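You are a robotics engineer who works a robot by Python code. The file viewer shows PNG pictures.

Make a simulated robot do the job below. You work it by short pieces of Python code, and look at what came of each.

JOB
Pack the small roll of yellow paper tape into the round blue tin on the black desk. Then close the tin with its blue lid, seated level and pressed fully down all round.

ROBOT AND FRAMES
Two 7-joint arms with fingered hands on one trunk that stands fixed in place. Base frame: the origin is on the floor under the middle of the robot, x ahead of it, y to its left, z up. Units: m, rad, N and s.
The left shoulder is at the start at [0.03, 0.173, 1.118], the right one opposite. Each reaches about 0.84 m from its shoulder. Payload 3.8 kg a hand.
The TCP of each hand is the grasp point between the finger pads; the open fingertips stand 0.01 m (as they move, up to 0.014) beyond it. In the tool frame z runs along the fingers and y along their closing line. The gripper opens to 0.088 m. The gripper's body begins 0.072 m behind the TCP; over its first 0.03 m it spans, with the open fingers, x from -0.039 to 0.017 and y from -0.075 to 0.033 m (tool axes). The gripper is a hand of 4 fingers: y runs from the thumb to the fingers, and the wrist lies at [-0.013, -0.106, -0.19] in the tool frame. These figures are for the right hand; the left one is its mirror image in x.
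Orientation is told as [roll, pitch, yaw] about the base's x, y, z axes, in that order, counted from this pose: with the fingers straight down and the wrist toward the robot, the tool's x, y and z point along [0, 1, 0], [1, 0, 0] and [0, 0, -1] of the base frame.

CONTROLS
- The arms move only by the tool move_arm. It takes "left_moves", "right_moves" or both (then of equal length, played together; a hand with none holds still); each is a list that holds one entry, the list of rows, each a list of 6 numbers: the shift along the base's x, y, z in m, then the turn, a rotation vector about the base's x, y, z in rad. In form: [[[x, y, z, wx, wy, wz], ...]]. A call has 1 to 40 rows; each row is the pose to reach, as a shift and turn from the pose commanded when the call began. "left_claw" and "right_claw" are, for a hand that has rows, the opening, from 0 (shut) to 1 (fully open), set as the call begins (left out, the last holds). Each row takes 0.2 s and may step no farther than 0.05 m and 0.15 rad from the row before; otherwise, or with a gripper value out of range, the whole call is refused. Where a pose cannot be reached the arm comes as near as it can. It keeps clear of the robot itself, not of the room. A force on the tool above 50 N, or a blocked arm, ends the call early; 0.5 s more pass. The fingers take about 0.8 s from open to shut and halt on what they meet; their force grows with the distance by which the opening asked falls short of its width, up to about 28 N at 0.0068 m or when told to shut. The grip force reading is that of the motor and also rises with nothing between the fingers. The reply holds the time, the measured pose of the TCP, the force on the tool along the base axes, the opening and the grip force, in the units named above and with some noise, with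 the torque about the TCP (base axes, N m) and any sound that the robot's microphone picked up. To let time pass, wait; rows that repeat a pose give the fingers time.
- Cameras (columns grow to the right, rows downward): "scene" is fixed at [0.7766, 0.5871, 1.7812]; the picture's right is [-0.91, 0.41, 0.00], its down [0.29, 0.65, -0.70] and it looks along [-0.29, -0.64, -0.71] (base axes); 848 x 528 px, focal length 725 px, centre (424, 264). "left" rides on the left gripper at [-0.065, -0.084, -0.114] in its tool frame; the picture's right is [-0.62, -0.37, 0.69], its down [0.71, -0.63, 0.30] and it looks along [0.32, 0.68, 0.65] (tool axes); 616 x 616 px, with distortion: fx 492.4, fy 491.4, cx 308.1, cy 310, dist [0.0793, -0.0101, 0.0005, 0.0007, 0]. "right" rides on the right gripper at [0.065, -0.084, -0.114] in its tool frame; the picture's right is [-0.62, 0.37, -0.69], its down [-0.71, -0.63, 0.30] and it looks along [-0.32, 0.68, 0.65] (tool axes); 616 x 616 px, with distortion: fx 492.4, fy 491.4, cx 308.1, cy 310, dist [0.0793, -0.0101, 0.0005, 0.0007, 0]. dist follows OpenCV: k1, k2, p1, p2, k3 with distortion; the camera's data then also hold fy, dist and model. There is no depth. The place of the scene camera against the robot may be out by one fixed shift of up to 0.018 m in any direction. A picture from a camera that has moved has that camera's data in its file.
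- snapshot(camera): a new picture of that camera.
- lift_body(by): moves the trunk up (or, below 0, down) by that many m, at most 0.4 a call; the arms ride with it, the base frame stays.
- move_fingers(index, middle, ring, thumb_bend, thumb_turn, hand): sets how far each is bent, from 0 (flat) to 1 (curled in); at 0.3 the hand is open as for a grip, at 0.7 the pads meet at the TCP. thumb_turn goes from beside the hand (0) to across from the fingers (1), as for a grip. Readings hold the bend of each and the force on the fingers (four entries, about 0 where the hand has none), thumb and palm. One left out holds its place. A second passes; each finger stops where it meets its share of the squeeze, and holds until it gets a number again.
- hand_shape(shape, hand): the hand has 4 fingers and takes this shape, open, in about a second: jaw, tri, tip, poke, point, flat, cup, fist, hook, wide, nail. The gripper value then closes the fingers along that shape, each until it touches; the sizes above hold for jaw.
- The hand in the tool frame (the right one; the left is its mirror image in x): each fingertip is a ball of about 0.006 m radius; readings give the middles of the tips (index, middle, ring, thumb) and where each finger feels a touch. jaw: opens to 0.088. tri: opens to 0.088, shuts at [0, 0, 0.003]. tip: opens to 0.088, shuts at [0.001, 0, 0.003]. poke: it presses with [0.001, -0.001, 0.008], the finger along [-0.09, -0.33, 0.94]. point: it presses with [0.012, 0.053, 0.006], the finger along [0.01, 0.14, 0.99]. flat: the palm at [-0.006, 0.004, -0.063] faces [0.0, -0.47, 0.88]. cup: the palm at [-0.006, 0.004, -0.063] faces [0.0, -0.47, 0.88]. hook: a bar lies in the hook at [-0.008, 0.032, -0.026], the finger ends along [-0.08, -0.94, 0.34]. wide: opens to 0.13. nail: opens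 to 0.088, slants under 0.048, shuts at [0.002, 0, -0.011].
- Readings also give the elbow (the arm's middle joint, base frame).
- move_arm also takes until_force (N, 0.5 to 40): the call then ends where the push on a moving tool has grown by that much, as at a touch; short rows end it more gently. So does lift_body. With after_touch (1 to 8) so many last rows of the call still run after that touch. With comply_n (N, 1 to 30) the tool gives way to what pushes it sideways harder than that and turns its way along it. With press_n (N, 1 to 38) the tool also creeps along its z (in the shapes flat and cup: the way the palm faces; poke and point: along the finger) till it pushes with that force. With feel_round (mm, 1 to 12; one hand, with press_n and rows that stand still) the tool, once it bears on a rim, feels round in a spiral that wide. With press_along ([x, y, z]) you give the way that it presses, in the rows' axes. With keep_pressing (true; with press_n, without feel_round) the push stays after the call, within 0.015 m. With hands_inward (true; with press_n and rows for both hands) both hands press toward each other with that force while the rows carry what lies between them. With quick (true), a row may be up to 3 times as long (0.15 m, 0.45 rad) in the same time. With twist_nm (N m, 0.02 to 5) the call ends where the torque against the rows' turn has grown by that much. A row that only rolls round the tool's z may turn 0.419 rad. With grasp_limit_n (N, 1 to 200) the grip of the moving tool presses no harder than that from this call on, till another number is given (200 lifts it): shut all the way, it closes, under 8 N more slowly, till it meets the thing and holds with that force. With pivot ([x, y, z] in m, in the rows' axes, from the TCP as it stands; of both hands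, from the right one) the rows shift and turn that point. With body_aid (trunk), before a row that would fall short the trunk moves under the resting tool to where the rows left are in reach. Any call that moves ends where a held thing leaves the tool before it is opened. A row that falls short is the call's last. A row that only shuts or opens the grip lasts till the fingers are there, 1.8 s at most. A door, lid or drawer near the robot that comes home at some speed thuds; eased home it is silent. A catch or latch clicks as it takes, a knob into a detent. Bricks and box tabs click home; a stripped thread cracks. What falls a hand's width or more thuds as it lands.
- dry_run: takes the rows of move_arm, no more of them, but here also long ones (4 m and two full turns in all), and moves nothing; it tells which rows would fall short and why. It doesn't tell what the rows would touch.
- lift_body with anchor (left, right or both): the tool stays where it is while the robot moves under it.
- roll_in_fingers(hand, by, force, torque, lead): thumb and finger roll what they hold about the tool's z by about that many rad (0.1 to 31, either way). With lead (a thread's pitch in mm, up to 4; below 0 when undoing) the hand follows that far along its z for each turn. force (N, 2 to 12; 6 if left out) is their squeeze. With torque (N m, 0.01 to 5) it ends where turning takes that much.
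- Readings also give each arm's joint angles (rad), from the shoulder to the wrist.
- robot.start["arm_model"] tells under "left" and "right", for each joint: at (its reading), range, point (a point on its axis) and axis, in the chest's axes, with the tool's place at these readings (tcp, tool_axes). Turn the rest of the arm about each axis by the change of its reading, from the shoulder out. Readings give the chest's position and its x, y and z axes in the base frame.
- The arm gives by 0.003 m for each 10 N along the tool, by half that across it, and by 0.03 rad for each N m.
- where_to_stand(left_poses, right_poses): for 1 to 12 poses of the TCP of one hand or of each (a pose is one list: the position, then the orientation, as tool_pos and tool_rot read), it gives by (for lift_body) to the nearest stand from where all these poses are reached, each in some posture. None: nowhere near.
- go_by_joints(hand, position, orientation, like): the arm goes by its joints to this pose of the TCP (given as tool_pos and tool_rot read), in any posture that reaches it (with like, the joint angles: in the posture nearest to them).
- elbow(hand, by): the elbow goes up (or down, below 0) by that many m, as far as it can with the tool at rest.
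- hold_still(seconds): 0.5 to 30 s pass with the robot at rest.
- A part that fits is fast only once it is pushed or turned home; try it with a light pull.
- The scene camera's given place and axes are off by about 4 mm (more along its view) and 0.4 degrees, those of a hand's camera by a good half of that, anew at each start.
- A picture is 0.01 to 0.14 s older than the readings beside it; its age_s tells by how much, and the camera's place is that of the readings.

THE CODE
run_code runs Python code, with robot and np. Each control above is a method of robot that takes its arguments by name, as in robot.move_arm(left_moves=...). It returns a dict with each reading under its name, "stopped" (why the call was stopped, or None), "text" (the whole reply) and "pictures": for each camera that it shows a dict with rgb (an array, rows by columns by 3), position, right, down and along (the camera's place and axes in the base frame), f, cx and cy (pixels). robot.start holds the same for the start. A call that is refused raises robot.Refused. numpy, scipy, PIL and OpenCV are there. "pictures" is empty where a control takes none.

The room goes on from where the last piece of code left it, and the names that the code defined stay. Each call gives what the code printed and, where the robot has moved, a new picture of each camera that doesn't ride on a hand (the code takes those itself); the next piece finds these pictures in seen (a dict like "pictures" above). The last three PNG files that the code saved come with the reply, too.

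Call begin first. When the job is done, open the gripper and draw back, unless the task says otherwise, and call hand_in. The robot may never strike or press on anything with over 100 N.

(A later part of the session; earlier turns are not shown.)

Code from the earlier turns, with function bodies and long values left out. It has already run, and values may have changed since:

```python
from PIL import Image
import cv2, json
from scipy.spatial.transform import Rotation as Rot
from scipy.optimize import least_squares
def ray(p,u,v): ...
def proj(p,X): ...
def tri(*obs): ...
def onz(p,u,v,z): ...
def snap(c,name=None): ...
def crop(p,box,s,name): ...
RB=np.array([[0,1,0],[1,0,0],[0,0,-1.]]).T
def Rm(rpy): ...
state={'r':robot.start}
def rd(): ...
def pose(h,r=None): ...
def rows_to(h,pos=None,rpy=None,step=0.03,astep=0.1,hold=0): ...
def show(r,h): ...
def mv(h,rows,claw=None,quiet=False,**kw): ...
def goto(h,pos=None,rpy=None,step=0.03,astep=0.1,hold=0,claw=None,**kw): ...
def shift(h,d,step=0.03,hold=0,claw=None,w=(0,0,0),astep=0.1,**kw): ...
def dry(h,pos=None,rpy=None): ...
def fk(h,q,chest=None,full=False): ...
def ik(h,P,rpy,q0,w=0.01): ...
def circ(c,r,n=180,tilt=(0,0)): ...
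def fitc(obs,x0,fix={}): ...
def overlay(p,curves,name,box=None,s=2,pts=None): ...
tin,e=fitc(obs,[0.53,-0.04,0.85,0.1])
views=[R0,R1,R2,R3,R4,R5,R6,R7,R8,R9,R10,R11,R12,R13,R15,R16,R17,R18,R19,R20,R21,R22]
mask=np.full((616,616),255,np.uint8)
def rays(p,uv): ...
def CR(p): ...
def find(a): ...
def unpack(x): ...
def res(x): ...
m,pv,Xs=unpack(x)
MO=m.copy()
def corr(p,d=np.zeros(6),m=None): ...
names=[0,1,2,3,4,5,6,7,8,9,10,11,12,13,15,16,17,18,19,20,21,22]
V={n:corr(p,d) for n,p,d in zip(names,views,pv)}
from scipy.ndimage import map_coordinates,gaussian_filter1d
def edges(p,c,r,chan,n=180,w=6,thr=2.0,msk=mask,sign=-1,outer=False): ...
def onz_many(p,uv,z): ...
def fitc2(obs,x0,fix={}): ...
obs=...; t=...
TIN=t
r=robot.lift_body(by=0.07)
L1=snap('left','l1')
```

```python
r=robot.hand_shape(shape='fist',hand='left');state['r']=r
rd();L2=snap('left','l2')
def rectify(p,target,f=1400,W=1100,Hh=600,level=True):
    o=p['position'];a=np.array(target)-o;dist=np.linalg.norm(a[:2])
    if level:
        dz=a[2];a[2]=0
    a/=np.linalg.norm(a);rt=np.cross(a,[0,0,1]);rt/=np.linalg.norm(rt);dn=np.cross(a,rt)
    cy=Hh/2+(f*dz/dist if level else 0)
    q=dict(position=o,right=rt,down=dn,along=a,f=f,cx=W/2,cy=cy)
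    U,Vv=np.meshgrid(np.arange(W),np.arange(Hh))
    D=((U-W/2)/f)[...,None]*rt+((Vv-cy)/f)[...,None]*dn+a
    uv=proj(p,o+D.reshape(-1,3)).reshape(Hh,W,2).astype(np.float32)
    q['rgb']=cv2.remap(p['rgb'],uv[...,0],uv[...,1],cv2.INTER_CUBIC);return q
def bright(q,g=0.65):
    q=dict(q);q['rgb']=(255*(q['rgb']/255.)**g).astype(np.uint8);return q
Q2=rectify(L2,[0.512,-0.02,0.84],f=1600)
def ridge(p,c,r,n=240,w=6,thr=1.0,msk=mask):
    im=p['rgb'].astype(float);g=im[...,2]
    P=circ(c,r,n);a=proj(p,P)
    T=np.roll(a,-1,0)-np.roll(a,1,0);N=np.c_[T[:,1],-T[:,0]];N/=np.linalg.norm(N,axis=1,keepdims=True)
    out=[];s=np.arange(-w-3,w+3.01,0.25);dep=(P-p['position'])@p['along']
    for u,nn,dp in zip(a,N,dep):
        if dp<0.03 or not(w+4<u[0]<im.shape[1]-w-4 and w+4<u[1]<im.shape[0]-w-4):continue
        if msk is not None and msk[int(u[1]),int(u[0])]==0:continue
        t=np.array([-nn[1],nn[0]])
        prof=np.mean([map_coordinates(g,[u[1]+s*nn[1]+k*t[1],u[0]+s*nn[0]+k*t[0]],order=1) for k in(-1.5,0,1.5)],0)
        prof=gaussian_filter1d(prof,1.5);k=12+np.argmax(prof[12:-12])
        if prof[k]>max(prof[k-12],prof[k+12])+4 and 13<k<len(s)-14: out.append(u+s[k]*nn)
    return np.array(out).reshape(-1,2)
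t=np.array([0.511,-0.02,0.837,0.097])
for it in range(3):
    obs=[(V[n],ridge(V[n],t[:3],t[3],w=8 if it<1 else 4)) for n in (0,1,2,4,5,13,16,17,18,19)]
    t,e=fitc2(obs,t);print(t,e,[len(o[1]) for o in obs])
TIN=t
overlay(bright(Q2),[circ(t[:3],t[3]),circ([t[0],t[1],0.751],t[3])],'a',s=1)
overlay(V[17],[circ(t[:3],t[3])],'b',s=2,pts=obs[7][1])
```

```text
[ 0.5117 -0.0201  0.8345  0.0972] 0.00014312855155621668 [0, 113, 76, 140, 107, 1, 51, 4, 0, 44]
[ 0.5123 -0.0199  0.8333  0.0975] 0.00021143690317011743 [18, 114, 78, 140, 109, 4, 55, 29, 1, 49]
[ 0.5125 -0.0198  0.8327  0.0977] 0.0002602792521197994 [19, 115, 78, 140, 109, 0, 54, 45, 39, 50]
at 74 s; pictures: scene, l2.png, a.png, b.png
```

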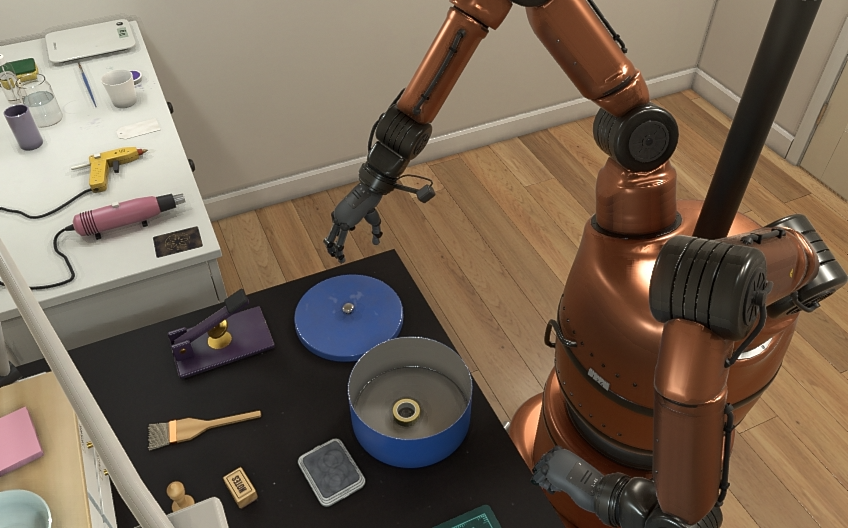

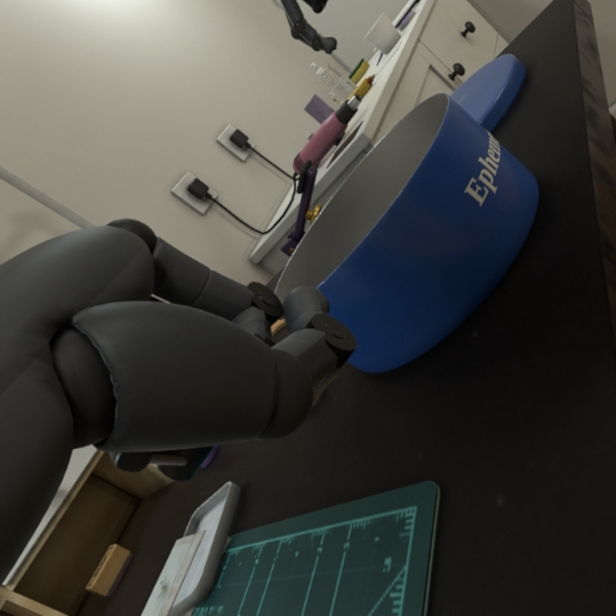

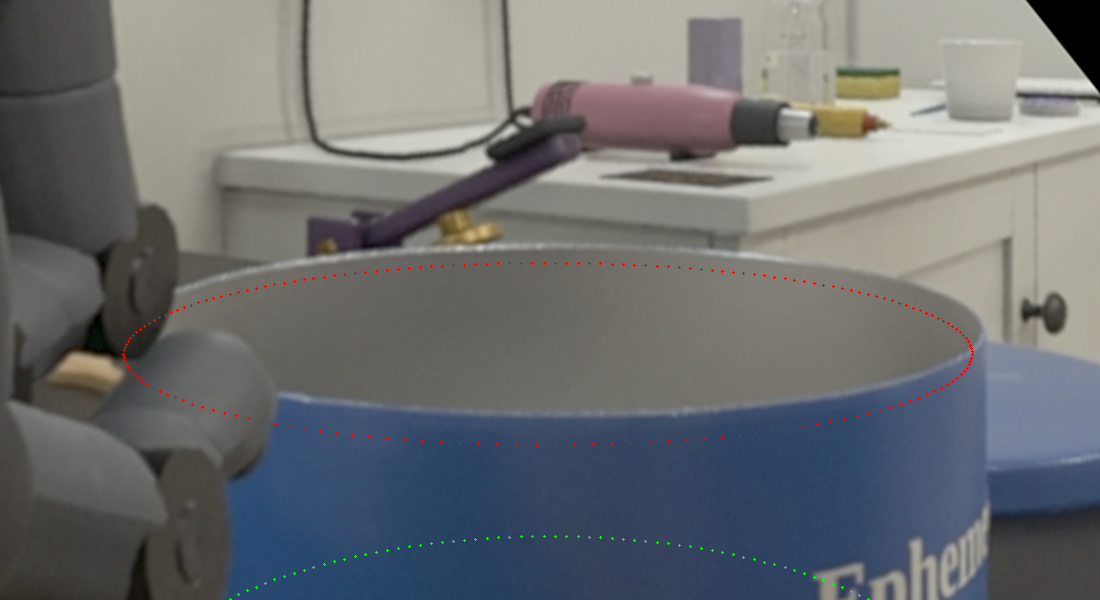

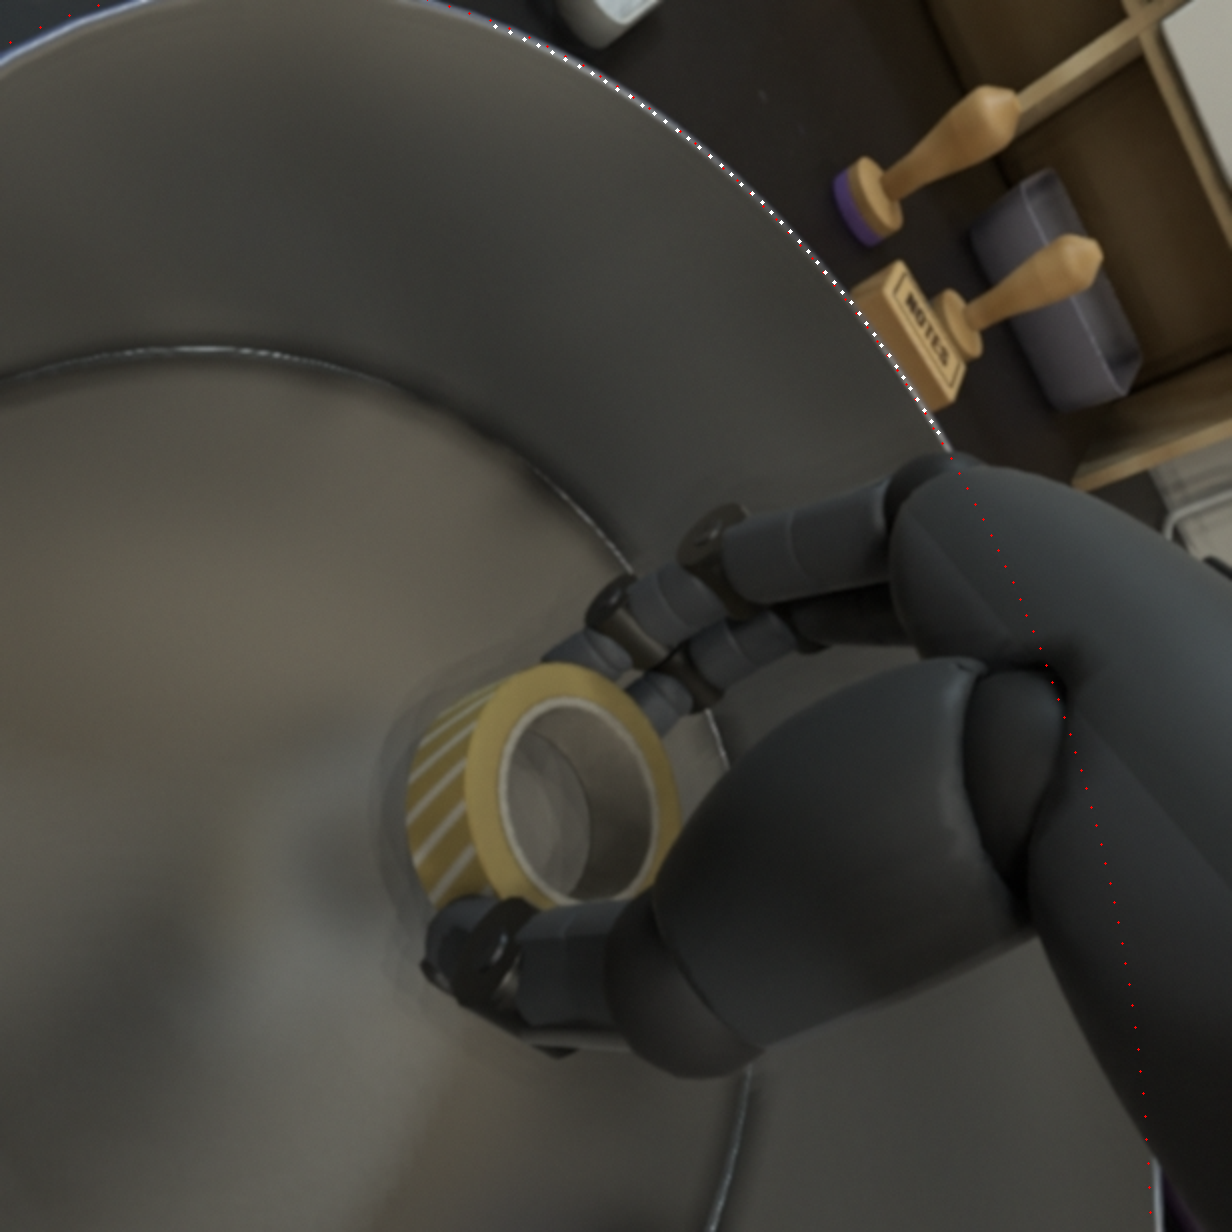

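```python
r=robot.hand_shape(shape='wide',hand='left');state['r']=r
goto('left',[0.42,0.235,0.825],[0,-0.55,-0.98],step=0.02,hold=2)
L3=snap('left','l3')
goto('right',[0.531,-0.26,0.81],[0,0,0.15],step=0.02,hold=2,claw=0.5);print(state['r']['right_joint angles'],state['r']['right_fingertips'])
R23=snap('right','r23');S1=snap('scene')
```

```text
t 76.4 stop None left pos [0.4223, 0.2365, 0.8248] rot [-0.003, -0.551, -0.975] F [0.6, -0.4, 0.5] T [0.0, -0.04, -0.01] w 0.1289 g 0.0 ff [0.0, 0.1, 0.0, 0.1, 0.0, 0.0]
   >> left joints allow a turn about the tool's z of: [0.0, -6.283]
t 78.1 stop None right pos [0.5309, -0.26, 0.8071] rot [0.002, -0.006, 0.151] F [0.7, 0.2, 0.1] T [-0.02, -0.03, -0.02] w 0.0435 g 0.2 ff [0.1, 0.0, 0.0, 0.1, 0.1, 0.0]
   >> right joints allow a turn about the tool's z of: [3.491, -0.175]
[-0.016, 0.813, -0.445, 1.894, -0.857, -0.328, 0.466] [[0.0084, 0.0281, 0.003], [-0.007, 0.0278, 0.0029], [-0.0215, -0.0067, -0.0473], [-0.0001, -0.0286, 0.0031]]
at 78 s; pictures: scene, l3.png, r23.png
```

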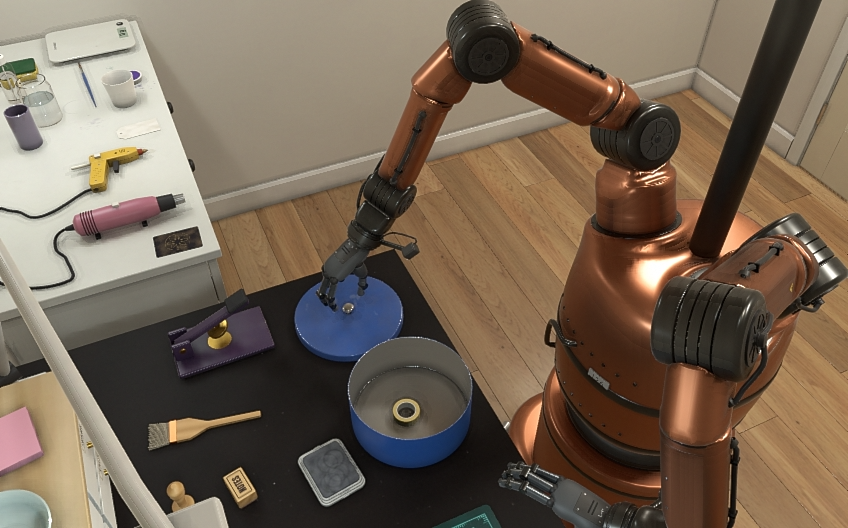

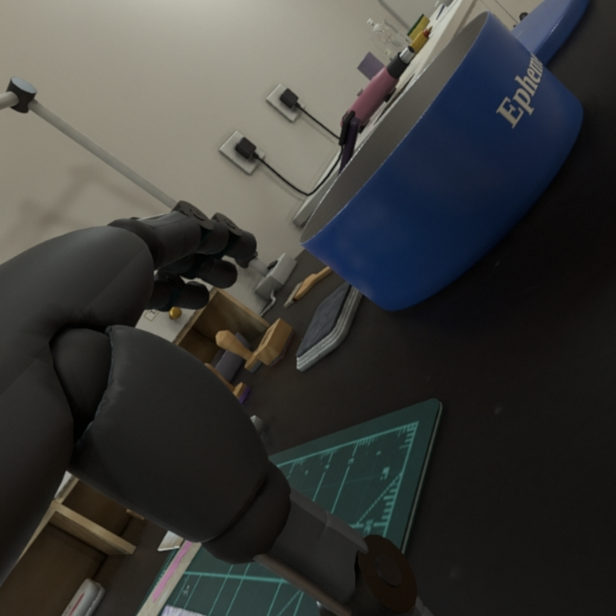

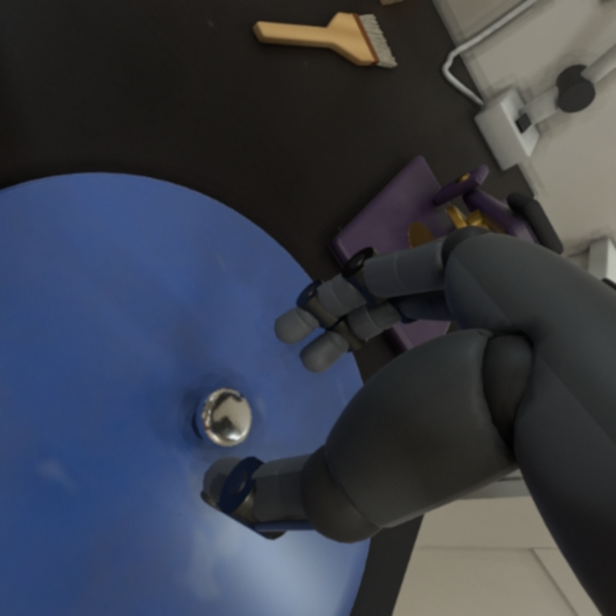

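```python
def tool(h,r=None):
    P,o=pose(h,r);return P,Rm(o)@RB
P,T=tool('right');tips=P+np.array(state['r']['right_fingertips'])@T.T
v=corr(R23);print(proj(v,tips));print(onz(v,226,417,0.782))
goto('left',[0.42,0.235,0.825],[0,-0.58,-1.05],step=0.02,hold=2,quiet=True)
shift('right',[0,0,-0.036],step=0.003,until_force=2.5)
R24=snap('right','r24');print(state['r']['right_fingertips'])
P,T=tool('right');tips=P+np.array(state['r']['right_fingertips'])@T.T
v=corr(R24)
overlay(v,[tips,circ([0.5318,-0.2608,0.7805],0.0105,40)],'a',(180,280,380,540),4)
```

```text
[[286.8715 325.1369]
 [313.9159 355.8055]
 [441.7193 443.6191]
 [224.205  483.4649]]
[ 0.5301 -0.2604  0.782 ]
t 81.7 stop stopped in row 12 (right hand): the force on the tool changed by as much as was asked; the commanded pose now lies on the row's line, as far along as the tool got right pos [0.5306, -0.2612, 0.7791] rot [0.002, -0.006, 0.151] F [0.1, -0.6, 1.7] T [0.02, 0.03, -0.03] w 0.0436 g 0.1 ff [0.0, 0.4, 0.0, 0.1, 1.3, 0.0]
   >> right joints allow a turn about the tool's z of: [3.491, -0.175]
   >> stopped in row 12 (right hand): the force on the tool changed by as much as was asked; the commanded pose now lies on the row's line, as far along as the tool got
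[[0.0084, 0.0281, 0.003], [-0.007, 0.0278, 0.0029], [-0.0215, -0.0067, -0.0473], [-0.0001, -0.0286, 0.0031]]
at 82 s; pictures: scene, r24.png, a.png
```

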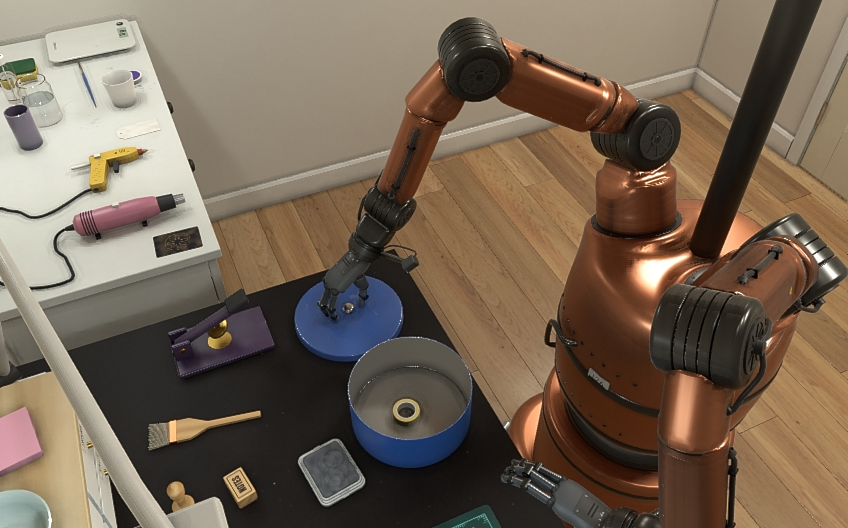

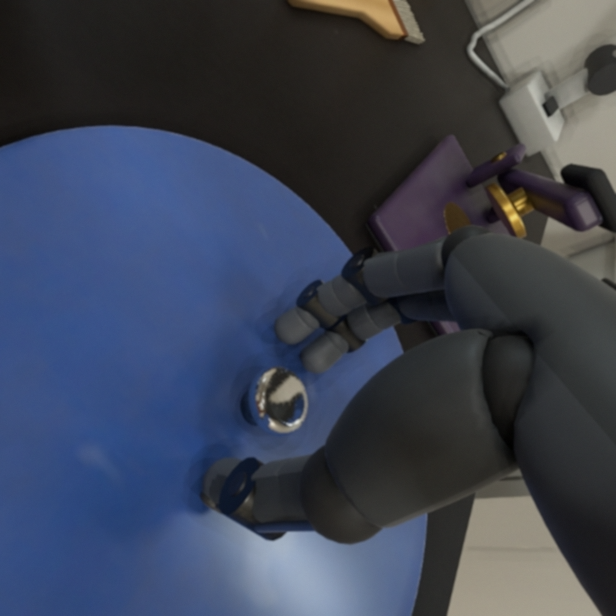

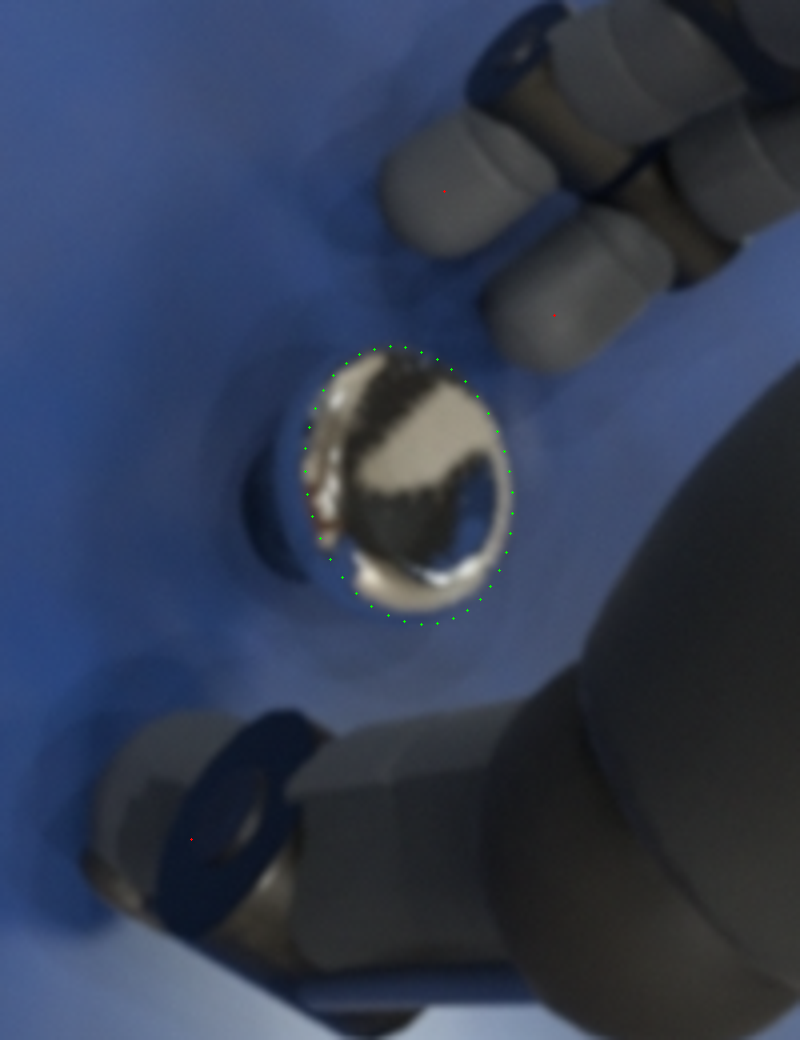

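```python
shift('right',[0.0005,0.0003,0.0014],hold=2)
R25=snap('right')
r=mv('right',[[0]*6]*4,claw=0.0,grasp_limit_n=14);print(r['right_fingertips'])
rd();show(state['r'],'right');print(state['r']['right_fingertips'])
R26=snap('right','r26');S2=snap('scene')
```

```text
t 82.3 stop None right pos [0.5315, -0.2594, 0.7798] rot [0.002, -0.005, 0.149] F [0.3, 0.0, -1.2] T [-0.01, 0.01, -0.02] w 0.0436 g 0.0 ff [0.0, 0.0, 0.1, 0.0, 0.0, 0.1]
   >> right joints allow a turn about the tool's z of: [3.491, -0.175]
t 85.0 stop None right pos [0.5316, -0.2595, 0.7795] rot [0.002, -0.006, 0.149] F [-0.6, -0.1, -0.5] T [0.05, -0.03, 0.01] w 0.0092 g 14.0 ff [10.0, 4.9, 0.1, 0.1, 15.0, 0.0]
   >> right joints allow a turn about the tool's z of: [3.491, -0.175]
[[0.0086, 0.0077, 0.0043], [-0.0084, 0.0087, 0.003], [-0.0211, -0.0063, -0.0533], [-0.0005, -0.0129, 0.0023]]
t 85.5 stop None right pos [0.5315, -0.2595, 0.7795] rot [0.002, -0.006, 0.149] F [0.1, -0.5, 0.2] T [0.01, 0.0, 0.0] w 0.0096 g 14.8 ff [11.0, 5.3, 0.1, 0.1, 16.2, 0.0]
[[0.0074, 0.0084, 0.0033], [-0.0092, 0.0091, 0.0029], [-0.0208, -0.0039, -0.0551], [-0.0005, -0.0129, 0.0023]]
at 86 s; pictures: scene, r26.png
```

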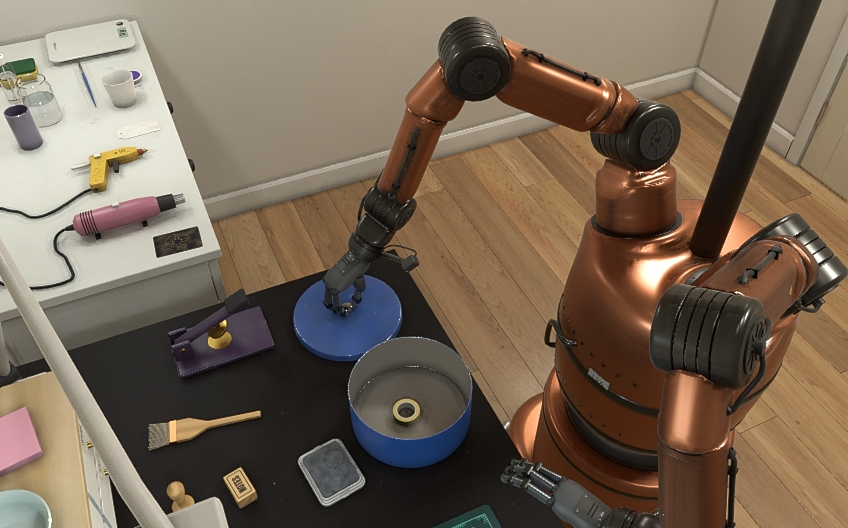

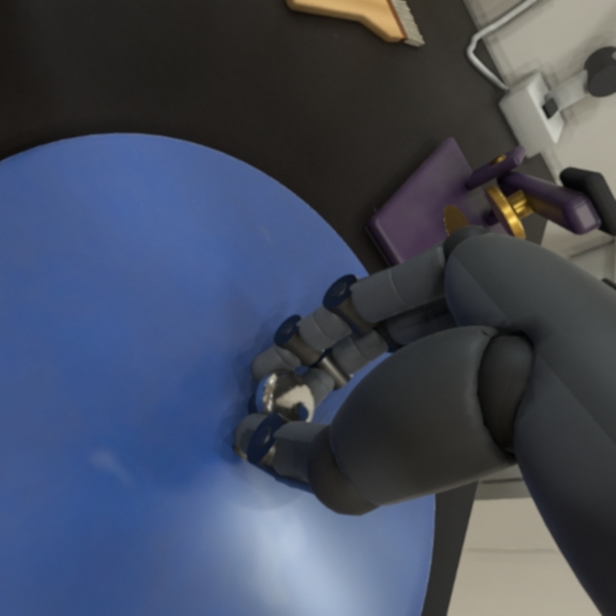

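```python
r=shift('right',[0,0,0.02],step=0.004,hold=3);print(r['right_fingertips'],r.get('right_mean force'))
R27=snap('right','r27');S3=snap('scene')
crop(S3,(280,250,420,380),6,'a')
```

```text
t 87.2 stop None right pos [0.5321, -0.2596, 0.801] rot [0.002, -0.004, 0.15] F [0.1, -1.0, -0.6] T [0.02, 0.03, -0.01] w 0.0096 g 13.8 ff [12.3, 4.9, 0.0, 0.1, 16.0, 0.0]
   >> right joints allow a turn about the tool's z of: [3.491, -0.175]
[[0.0074, 0.0084, 0.0033], [-0.0092, 0.0091, 0.0029], [-0.0208, -0.0039, -0.0551], [-0.0003, -0.013, 0.0022]] [0.19, 0.1, -1.23]
at 87 s; pictures: scene, r27.png, a.png
```

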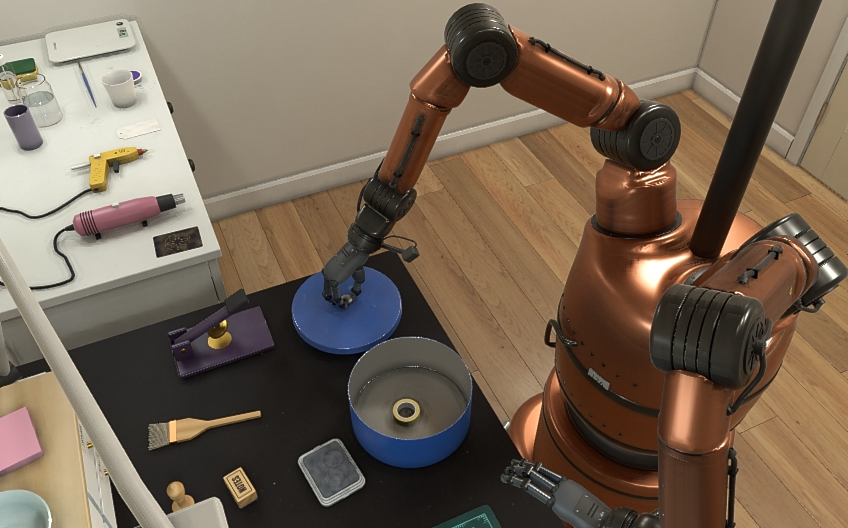

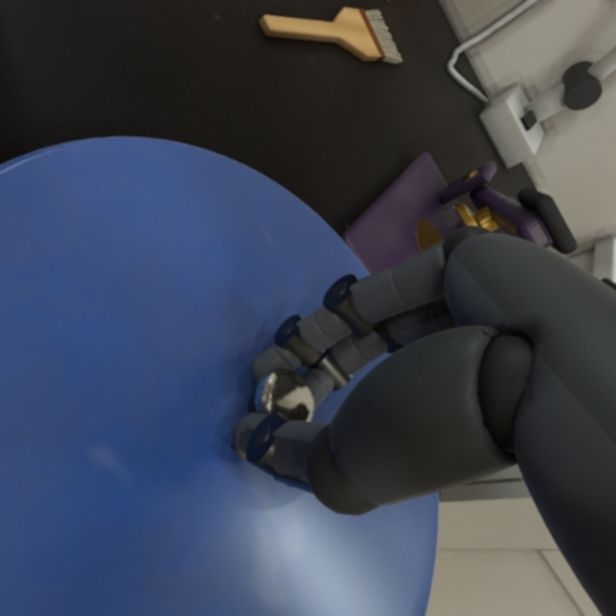

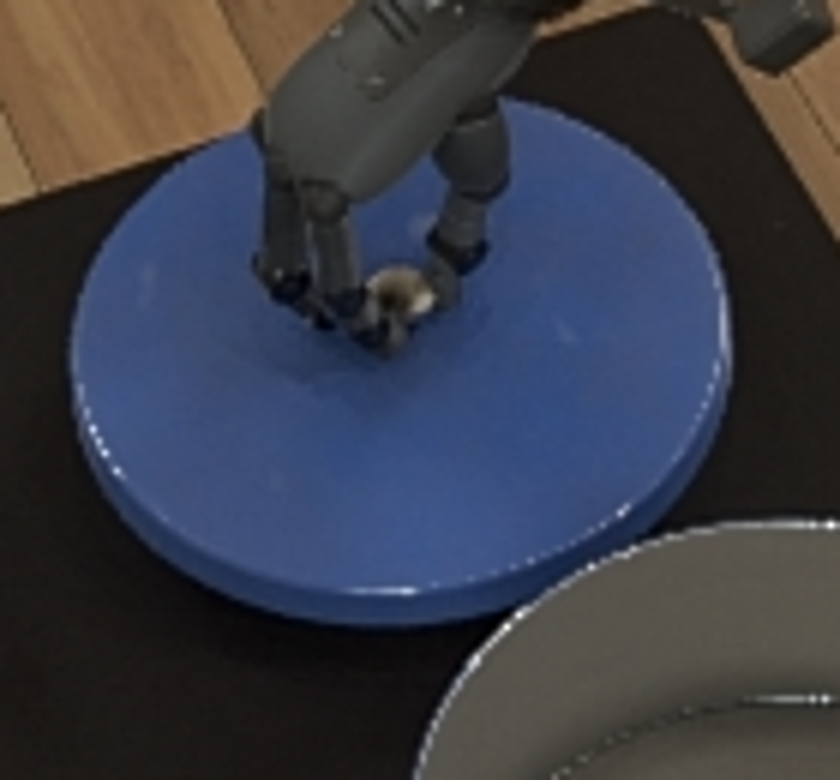

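```python
L4=snap('left')
shift('right',[0,0,0.10],step=0.015)
goto('right',[0.511,-0.02,0.895],[0,0,0.15],step=0.02,hold=3);print(state['r']['right_joint angles'],state['r']['right_fingertips'])
R28=snap('right','r28');L5=snap('left');S4=snap('scene')
Q4=rectify(L4,[0.512,-0.02,0.84],f=1600);Q5=rectify(L5,[0.512,-0.02,0.84],f=1600)
Image.fromarray(np.vstack([bright(Q4)['rgb'],bright(Q5)['rgb']])).save('a.png')
crop(S4,(330,310,490,480),6,'b')
```

```text
t 89.1 stop None right pos [0.5309, -0.2607, 0.9019] rot [0.002, -0.004, 0.15] F [0.0, -0.5, -1.8] T [-0.01, -0.01, -0.02] w 0.0095 g 14.4 ff [11.2, 4.9, 0.0, 0.0, 15.4, 0.0]
   >> right joints allow a turn about the tool's z of: [0.0, 0.0]
t 92.3 stop None right pos [0.5116, -0.0187, 0.8937] rot [-0.006, -0.001, 0.15] F [-0.3, 0.2, -0.4] T [0.01, 0.01, -0.01] w 0.0094 g 13.6 ff [10.9, 8.5, 0.0, 0.0, 14.4, 0.0]
   >> right joints allow a turn about the tool's z of: [3.142, -0.524]
[-0.86, 0.874, -0.7, 1.988, -0.419, -0.106, 0.663] [[0.0074, 0.0084, 0.0033], [-0.007, 0.0088, 0.0023], [-0.0208, -0.0039, -0.0551], [-0.0011, -0.0126, 0.0019]]
at 92 s; pictures: scene, r28.png, a.png, b.png
```

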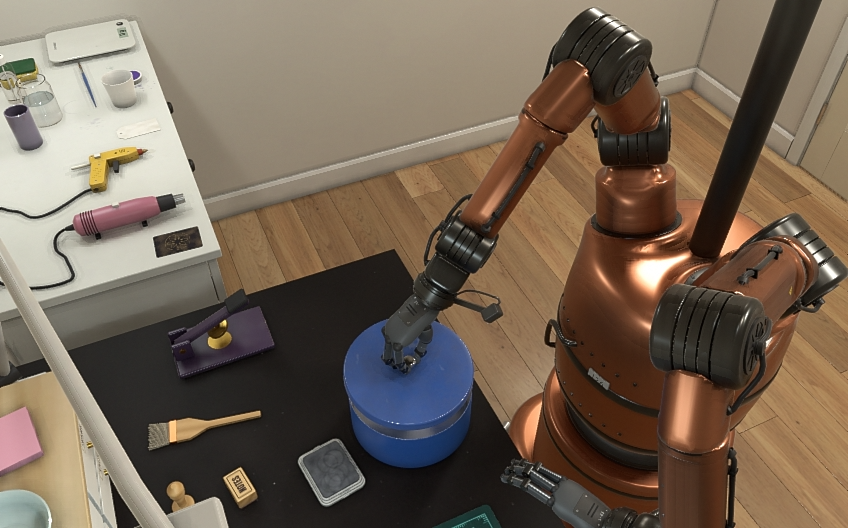

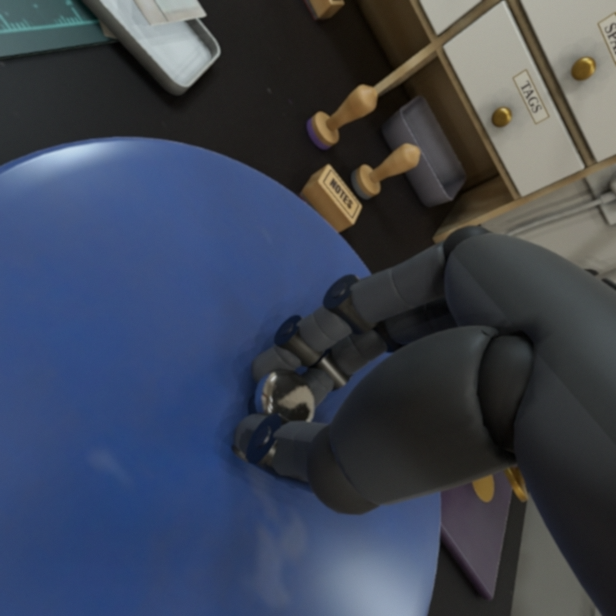

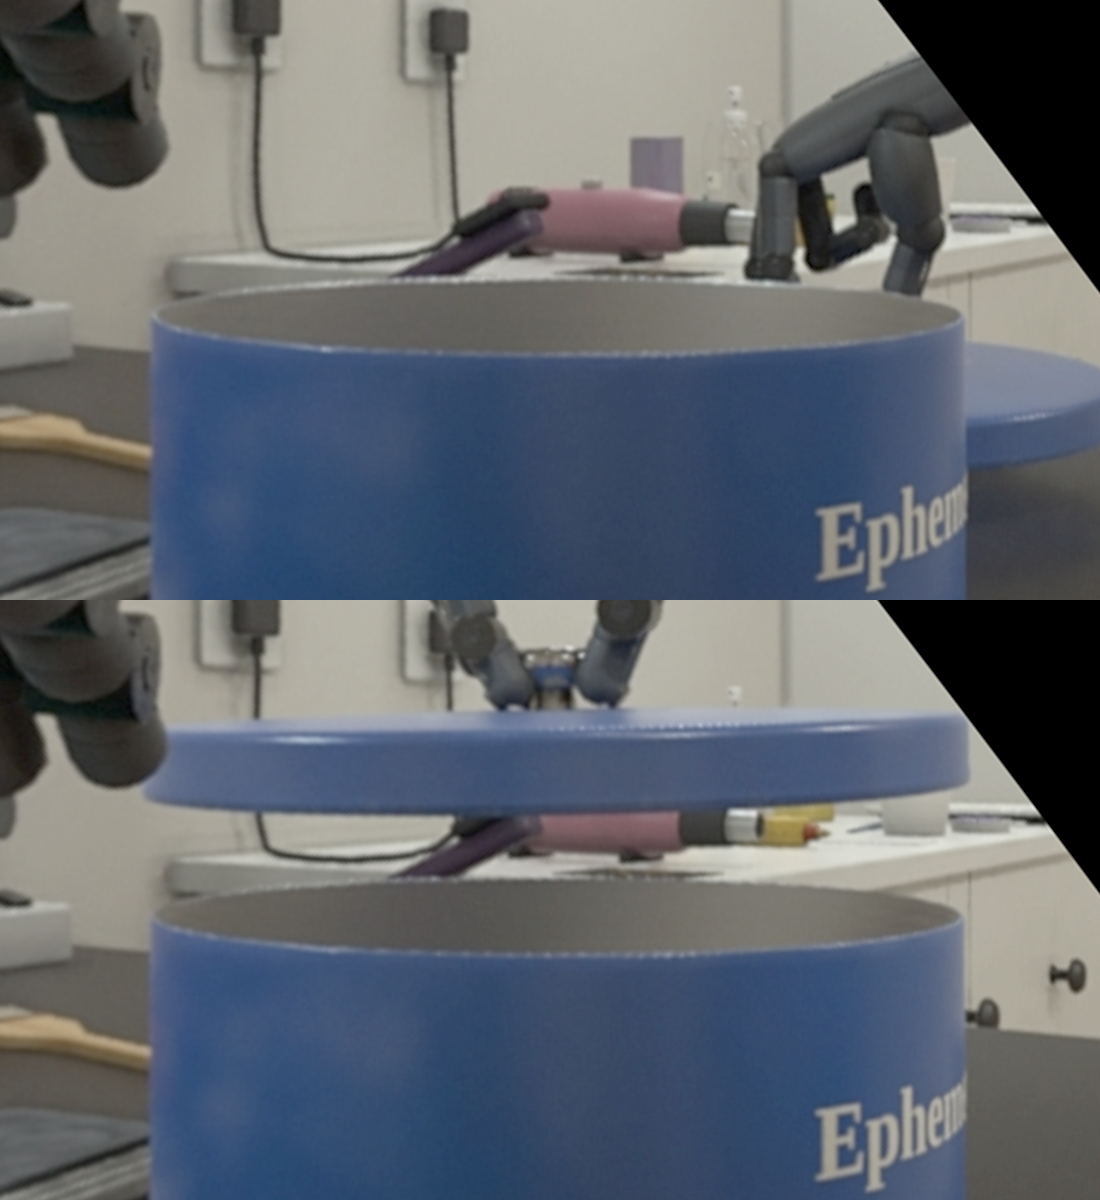

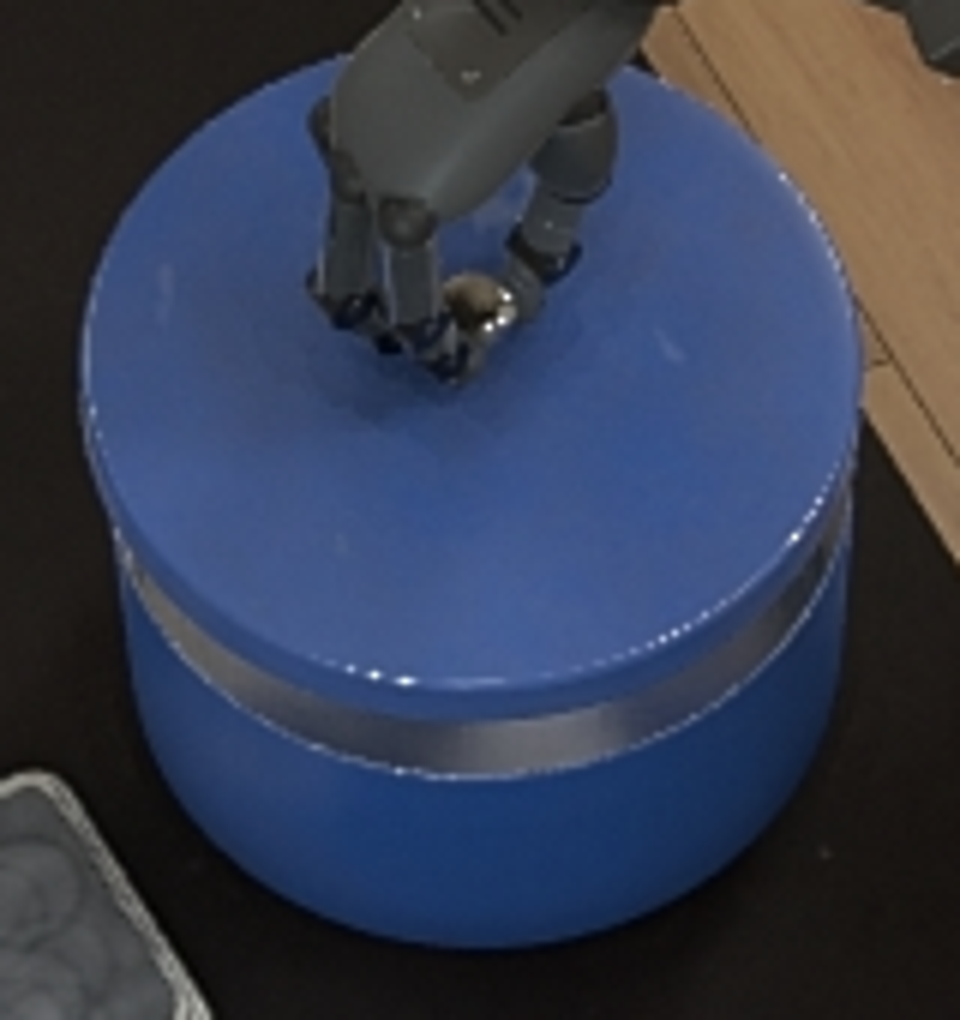

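```python
print(Q5['position'],Q5['along'],Q5['right'],Q5['cy'])
def vedge(q,xs,y0,y1,sign,chan='b'):
    im=q['rgb'].astype(float)
    g={'b':im[...,2]-0.5*(im[...,0]+im[...,1]),'l':im.mean(2)}[chan]
    out=[]
    for x in xs:
        a=int(y0(x));b=int(y1(x))
        d=sign*gaussian_filter1d(g[:,x-4:x+5].mean(1),2.5,order=1)
        k=a+np.argmax(d[a:b]);dd=(d[k-1]-d[k+1])/(2*(d[k-1]-2*d[k]+d[k+1]));out.append((x,k+dd))
    return np.array(out)
def curve_res(q,C,pts):
    a=proj(q,C);A=a;B=np.roll(a,-1,0);d=B-A
    t=np.clip(((pts[:,None]-A)*d).sum(2)/(d*d).sum(1),0,1)
    e=pts[:,None]-(A+t[...,None]*d);n=np.linalg.norm(e,axis=2);k=n.argmin(1);i=np.arange(len(pts))
    s=np.sign(e[i,k,0]*d[k,1]-e[i,k,1]*d[k,0]);return n[i,k]*s
xs=np.arange(165,960,12)
pt_tin=vedge(Q5,xs,lambda x:318,lambda x:365,+1)
pt_lid=vedge(Q5,xs,lambda x:170,lambda x:225,-1)
def near_y(q,C,xs):
    a=proj(q,C);i0=a[:,0].argmin();i1=a[:,0].argmax();n=len(a)
    A=a[[(i0+k)%n for k in range((i1-i0)%n+1)]];B=a[[(i0-k)%n for k in range((i0-i1)%n+1)]]
    dA=((C[[(i0+k)%n for k in range((i1-i0)%n+1)]]-q['position'])@q['along']).mean();dB=((C[[(i0-k)%n for k in range((i0-i1)%n+1)]]-q['position'])@q['along']).mean()
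    N=A if dA<dB else B
    return np.interp(xs,N[:,0],N[:,1]),a[i0,0],a[i1,0]
def fitside(q,pts,xl,xr,r,c0=[0.511,-0.02,0.84]):
    def f(x):
        y,l,rr=near_y(q,circ(x[:3],r,720,x[3:]),pts[:,0]);return np.r_[y-pts[:,1],(l-xl)*3,(rr-xr)*3]
    s=least_squares(f,np.r_[c0,0,0],loss='soft_l1',x_scale=[.001,.001,.001,.01,.01],diff_step=1e-5);return s.x,np.std(s.fun)
xt,e=fitside(Q5,pt_tin,152,965,0.098);print(xt,e)
xl,e=fitside(Q5,pt_lid,143,970,0.0997,[0.511,-0.02,0.87]);print(xl,e)
overlay(bright(Q5),[circ(xt[:3],0.098,180,xt[3:]),circ(xl[:3],0.0997,180,xl[3:])],'a',s=1,pts=np.r_[pt_tin,pt_lid])
```

```text
[0.298  0.3166 0.8754] [ 0.5365 -0.8439  0.    ] [-0.8439 -0.5365  0.    ] 157.99808053234733
[ 0.5099 -0.0203  0.8389  0.0008 -0.0019] 0.34579130656812784
[ 0.5105 -0.0205  0.8697  0.0096 -0.0503] 0.5101731738914375
at 92 s; pictures: a.png
```

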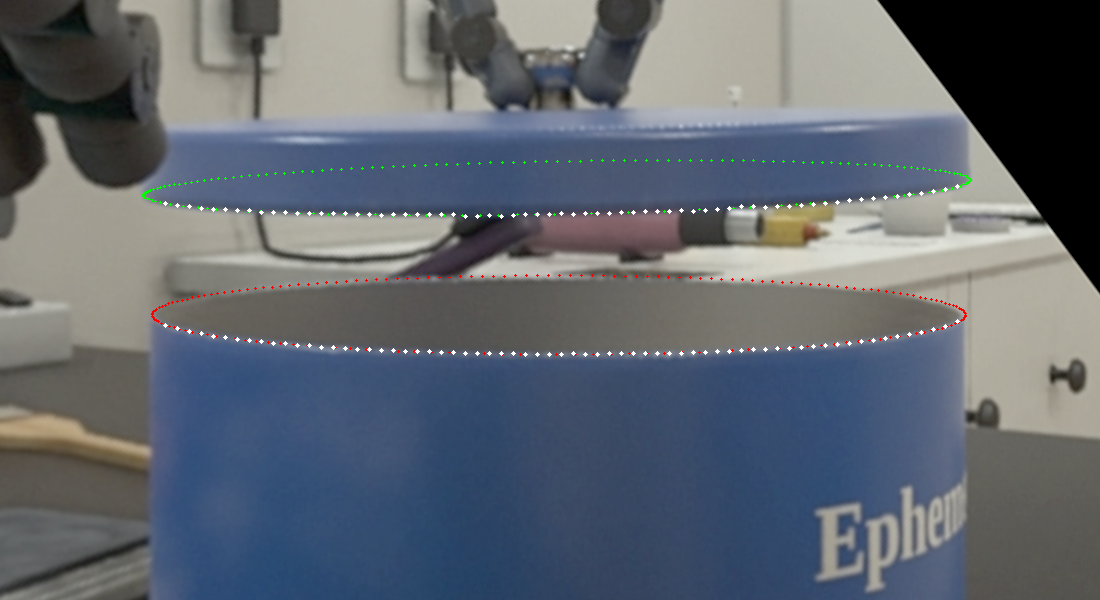

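```python
shift('right',[0,0,-0.018],w=[0.049,0.009,0],step=0.004,hold=3,pivot=[0,0,-0.026]);print(state['r']['right_joint angles'],state['r']['right_fingertips'])
R29=snap('right','r29');L6=snap('left');S5=snap('scene')
Q6=rectify(L6,[0.512,-0.02,0.84],f=1600)
Image.fromarray(bright(Q6)['rgb']).save('a.png')
crop(S5,(330,310,490,480),6,'b')
```

```text
t 94.0 stop None right pos [0.5099, -0.0211, 0.8755] rot [0.05, 0.004, 0.148] F [-0.2, 0.1, -0.9] T [-0.03, 0.01, 0.01] w 0.0093 g 13.5 ff [11.7, 8.7, 0.1, 0.1, 14.5, 0.0]
   >> right joints allow a turn about the tool's z of: [3.142, -0.524]
[-0.805, 0.897, -0.675, 1.991, -0.539, -0.176, 0.789] [[0.0074, 0.0084, 0.0033], [-0.007, 0.0088, 0.0023], [-0.0208, -0.0039, -0.0551], [-0.0011, -0.0126, 0.0019]]
at 94 s; pictures: scene, r29.png, a.png, b.png
```

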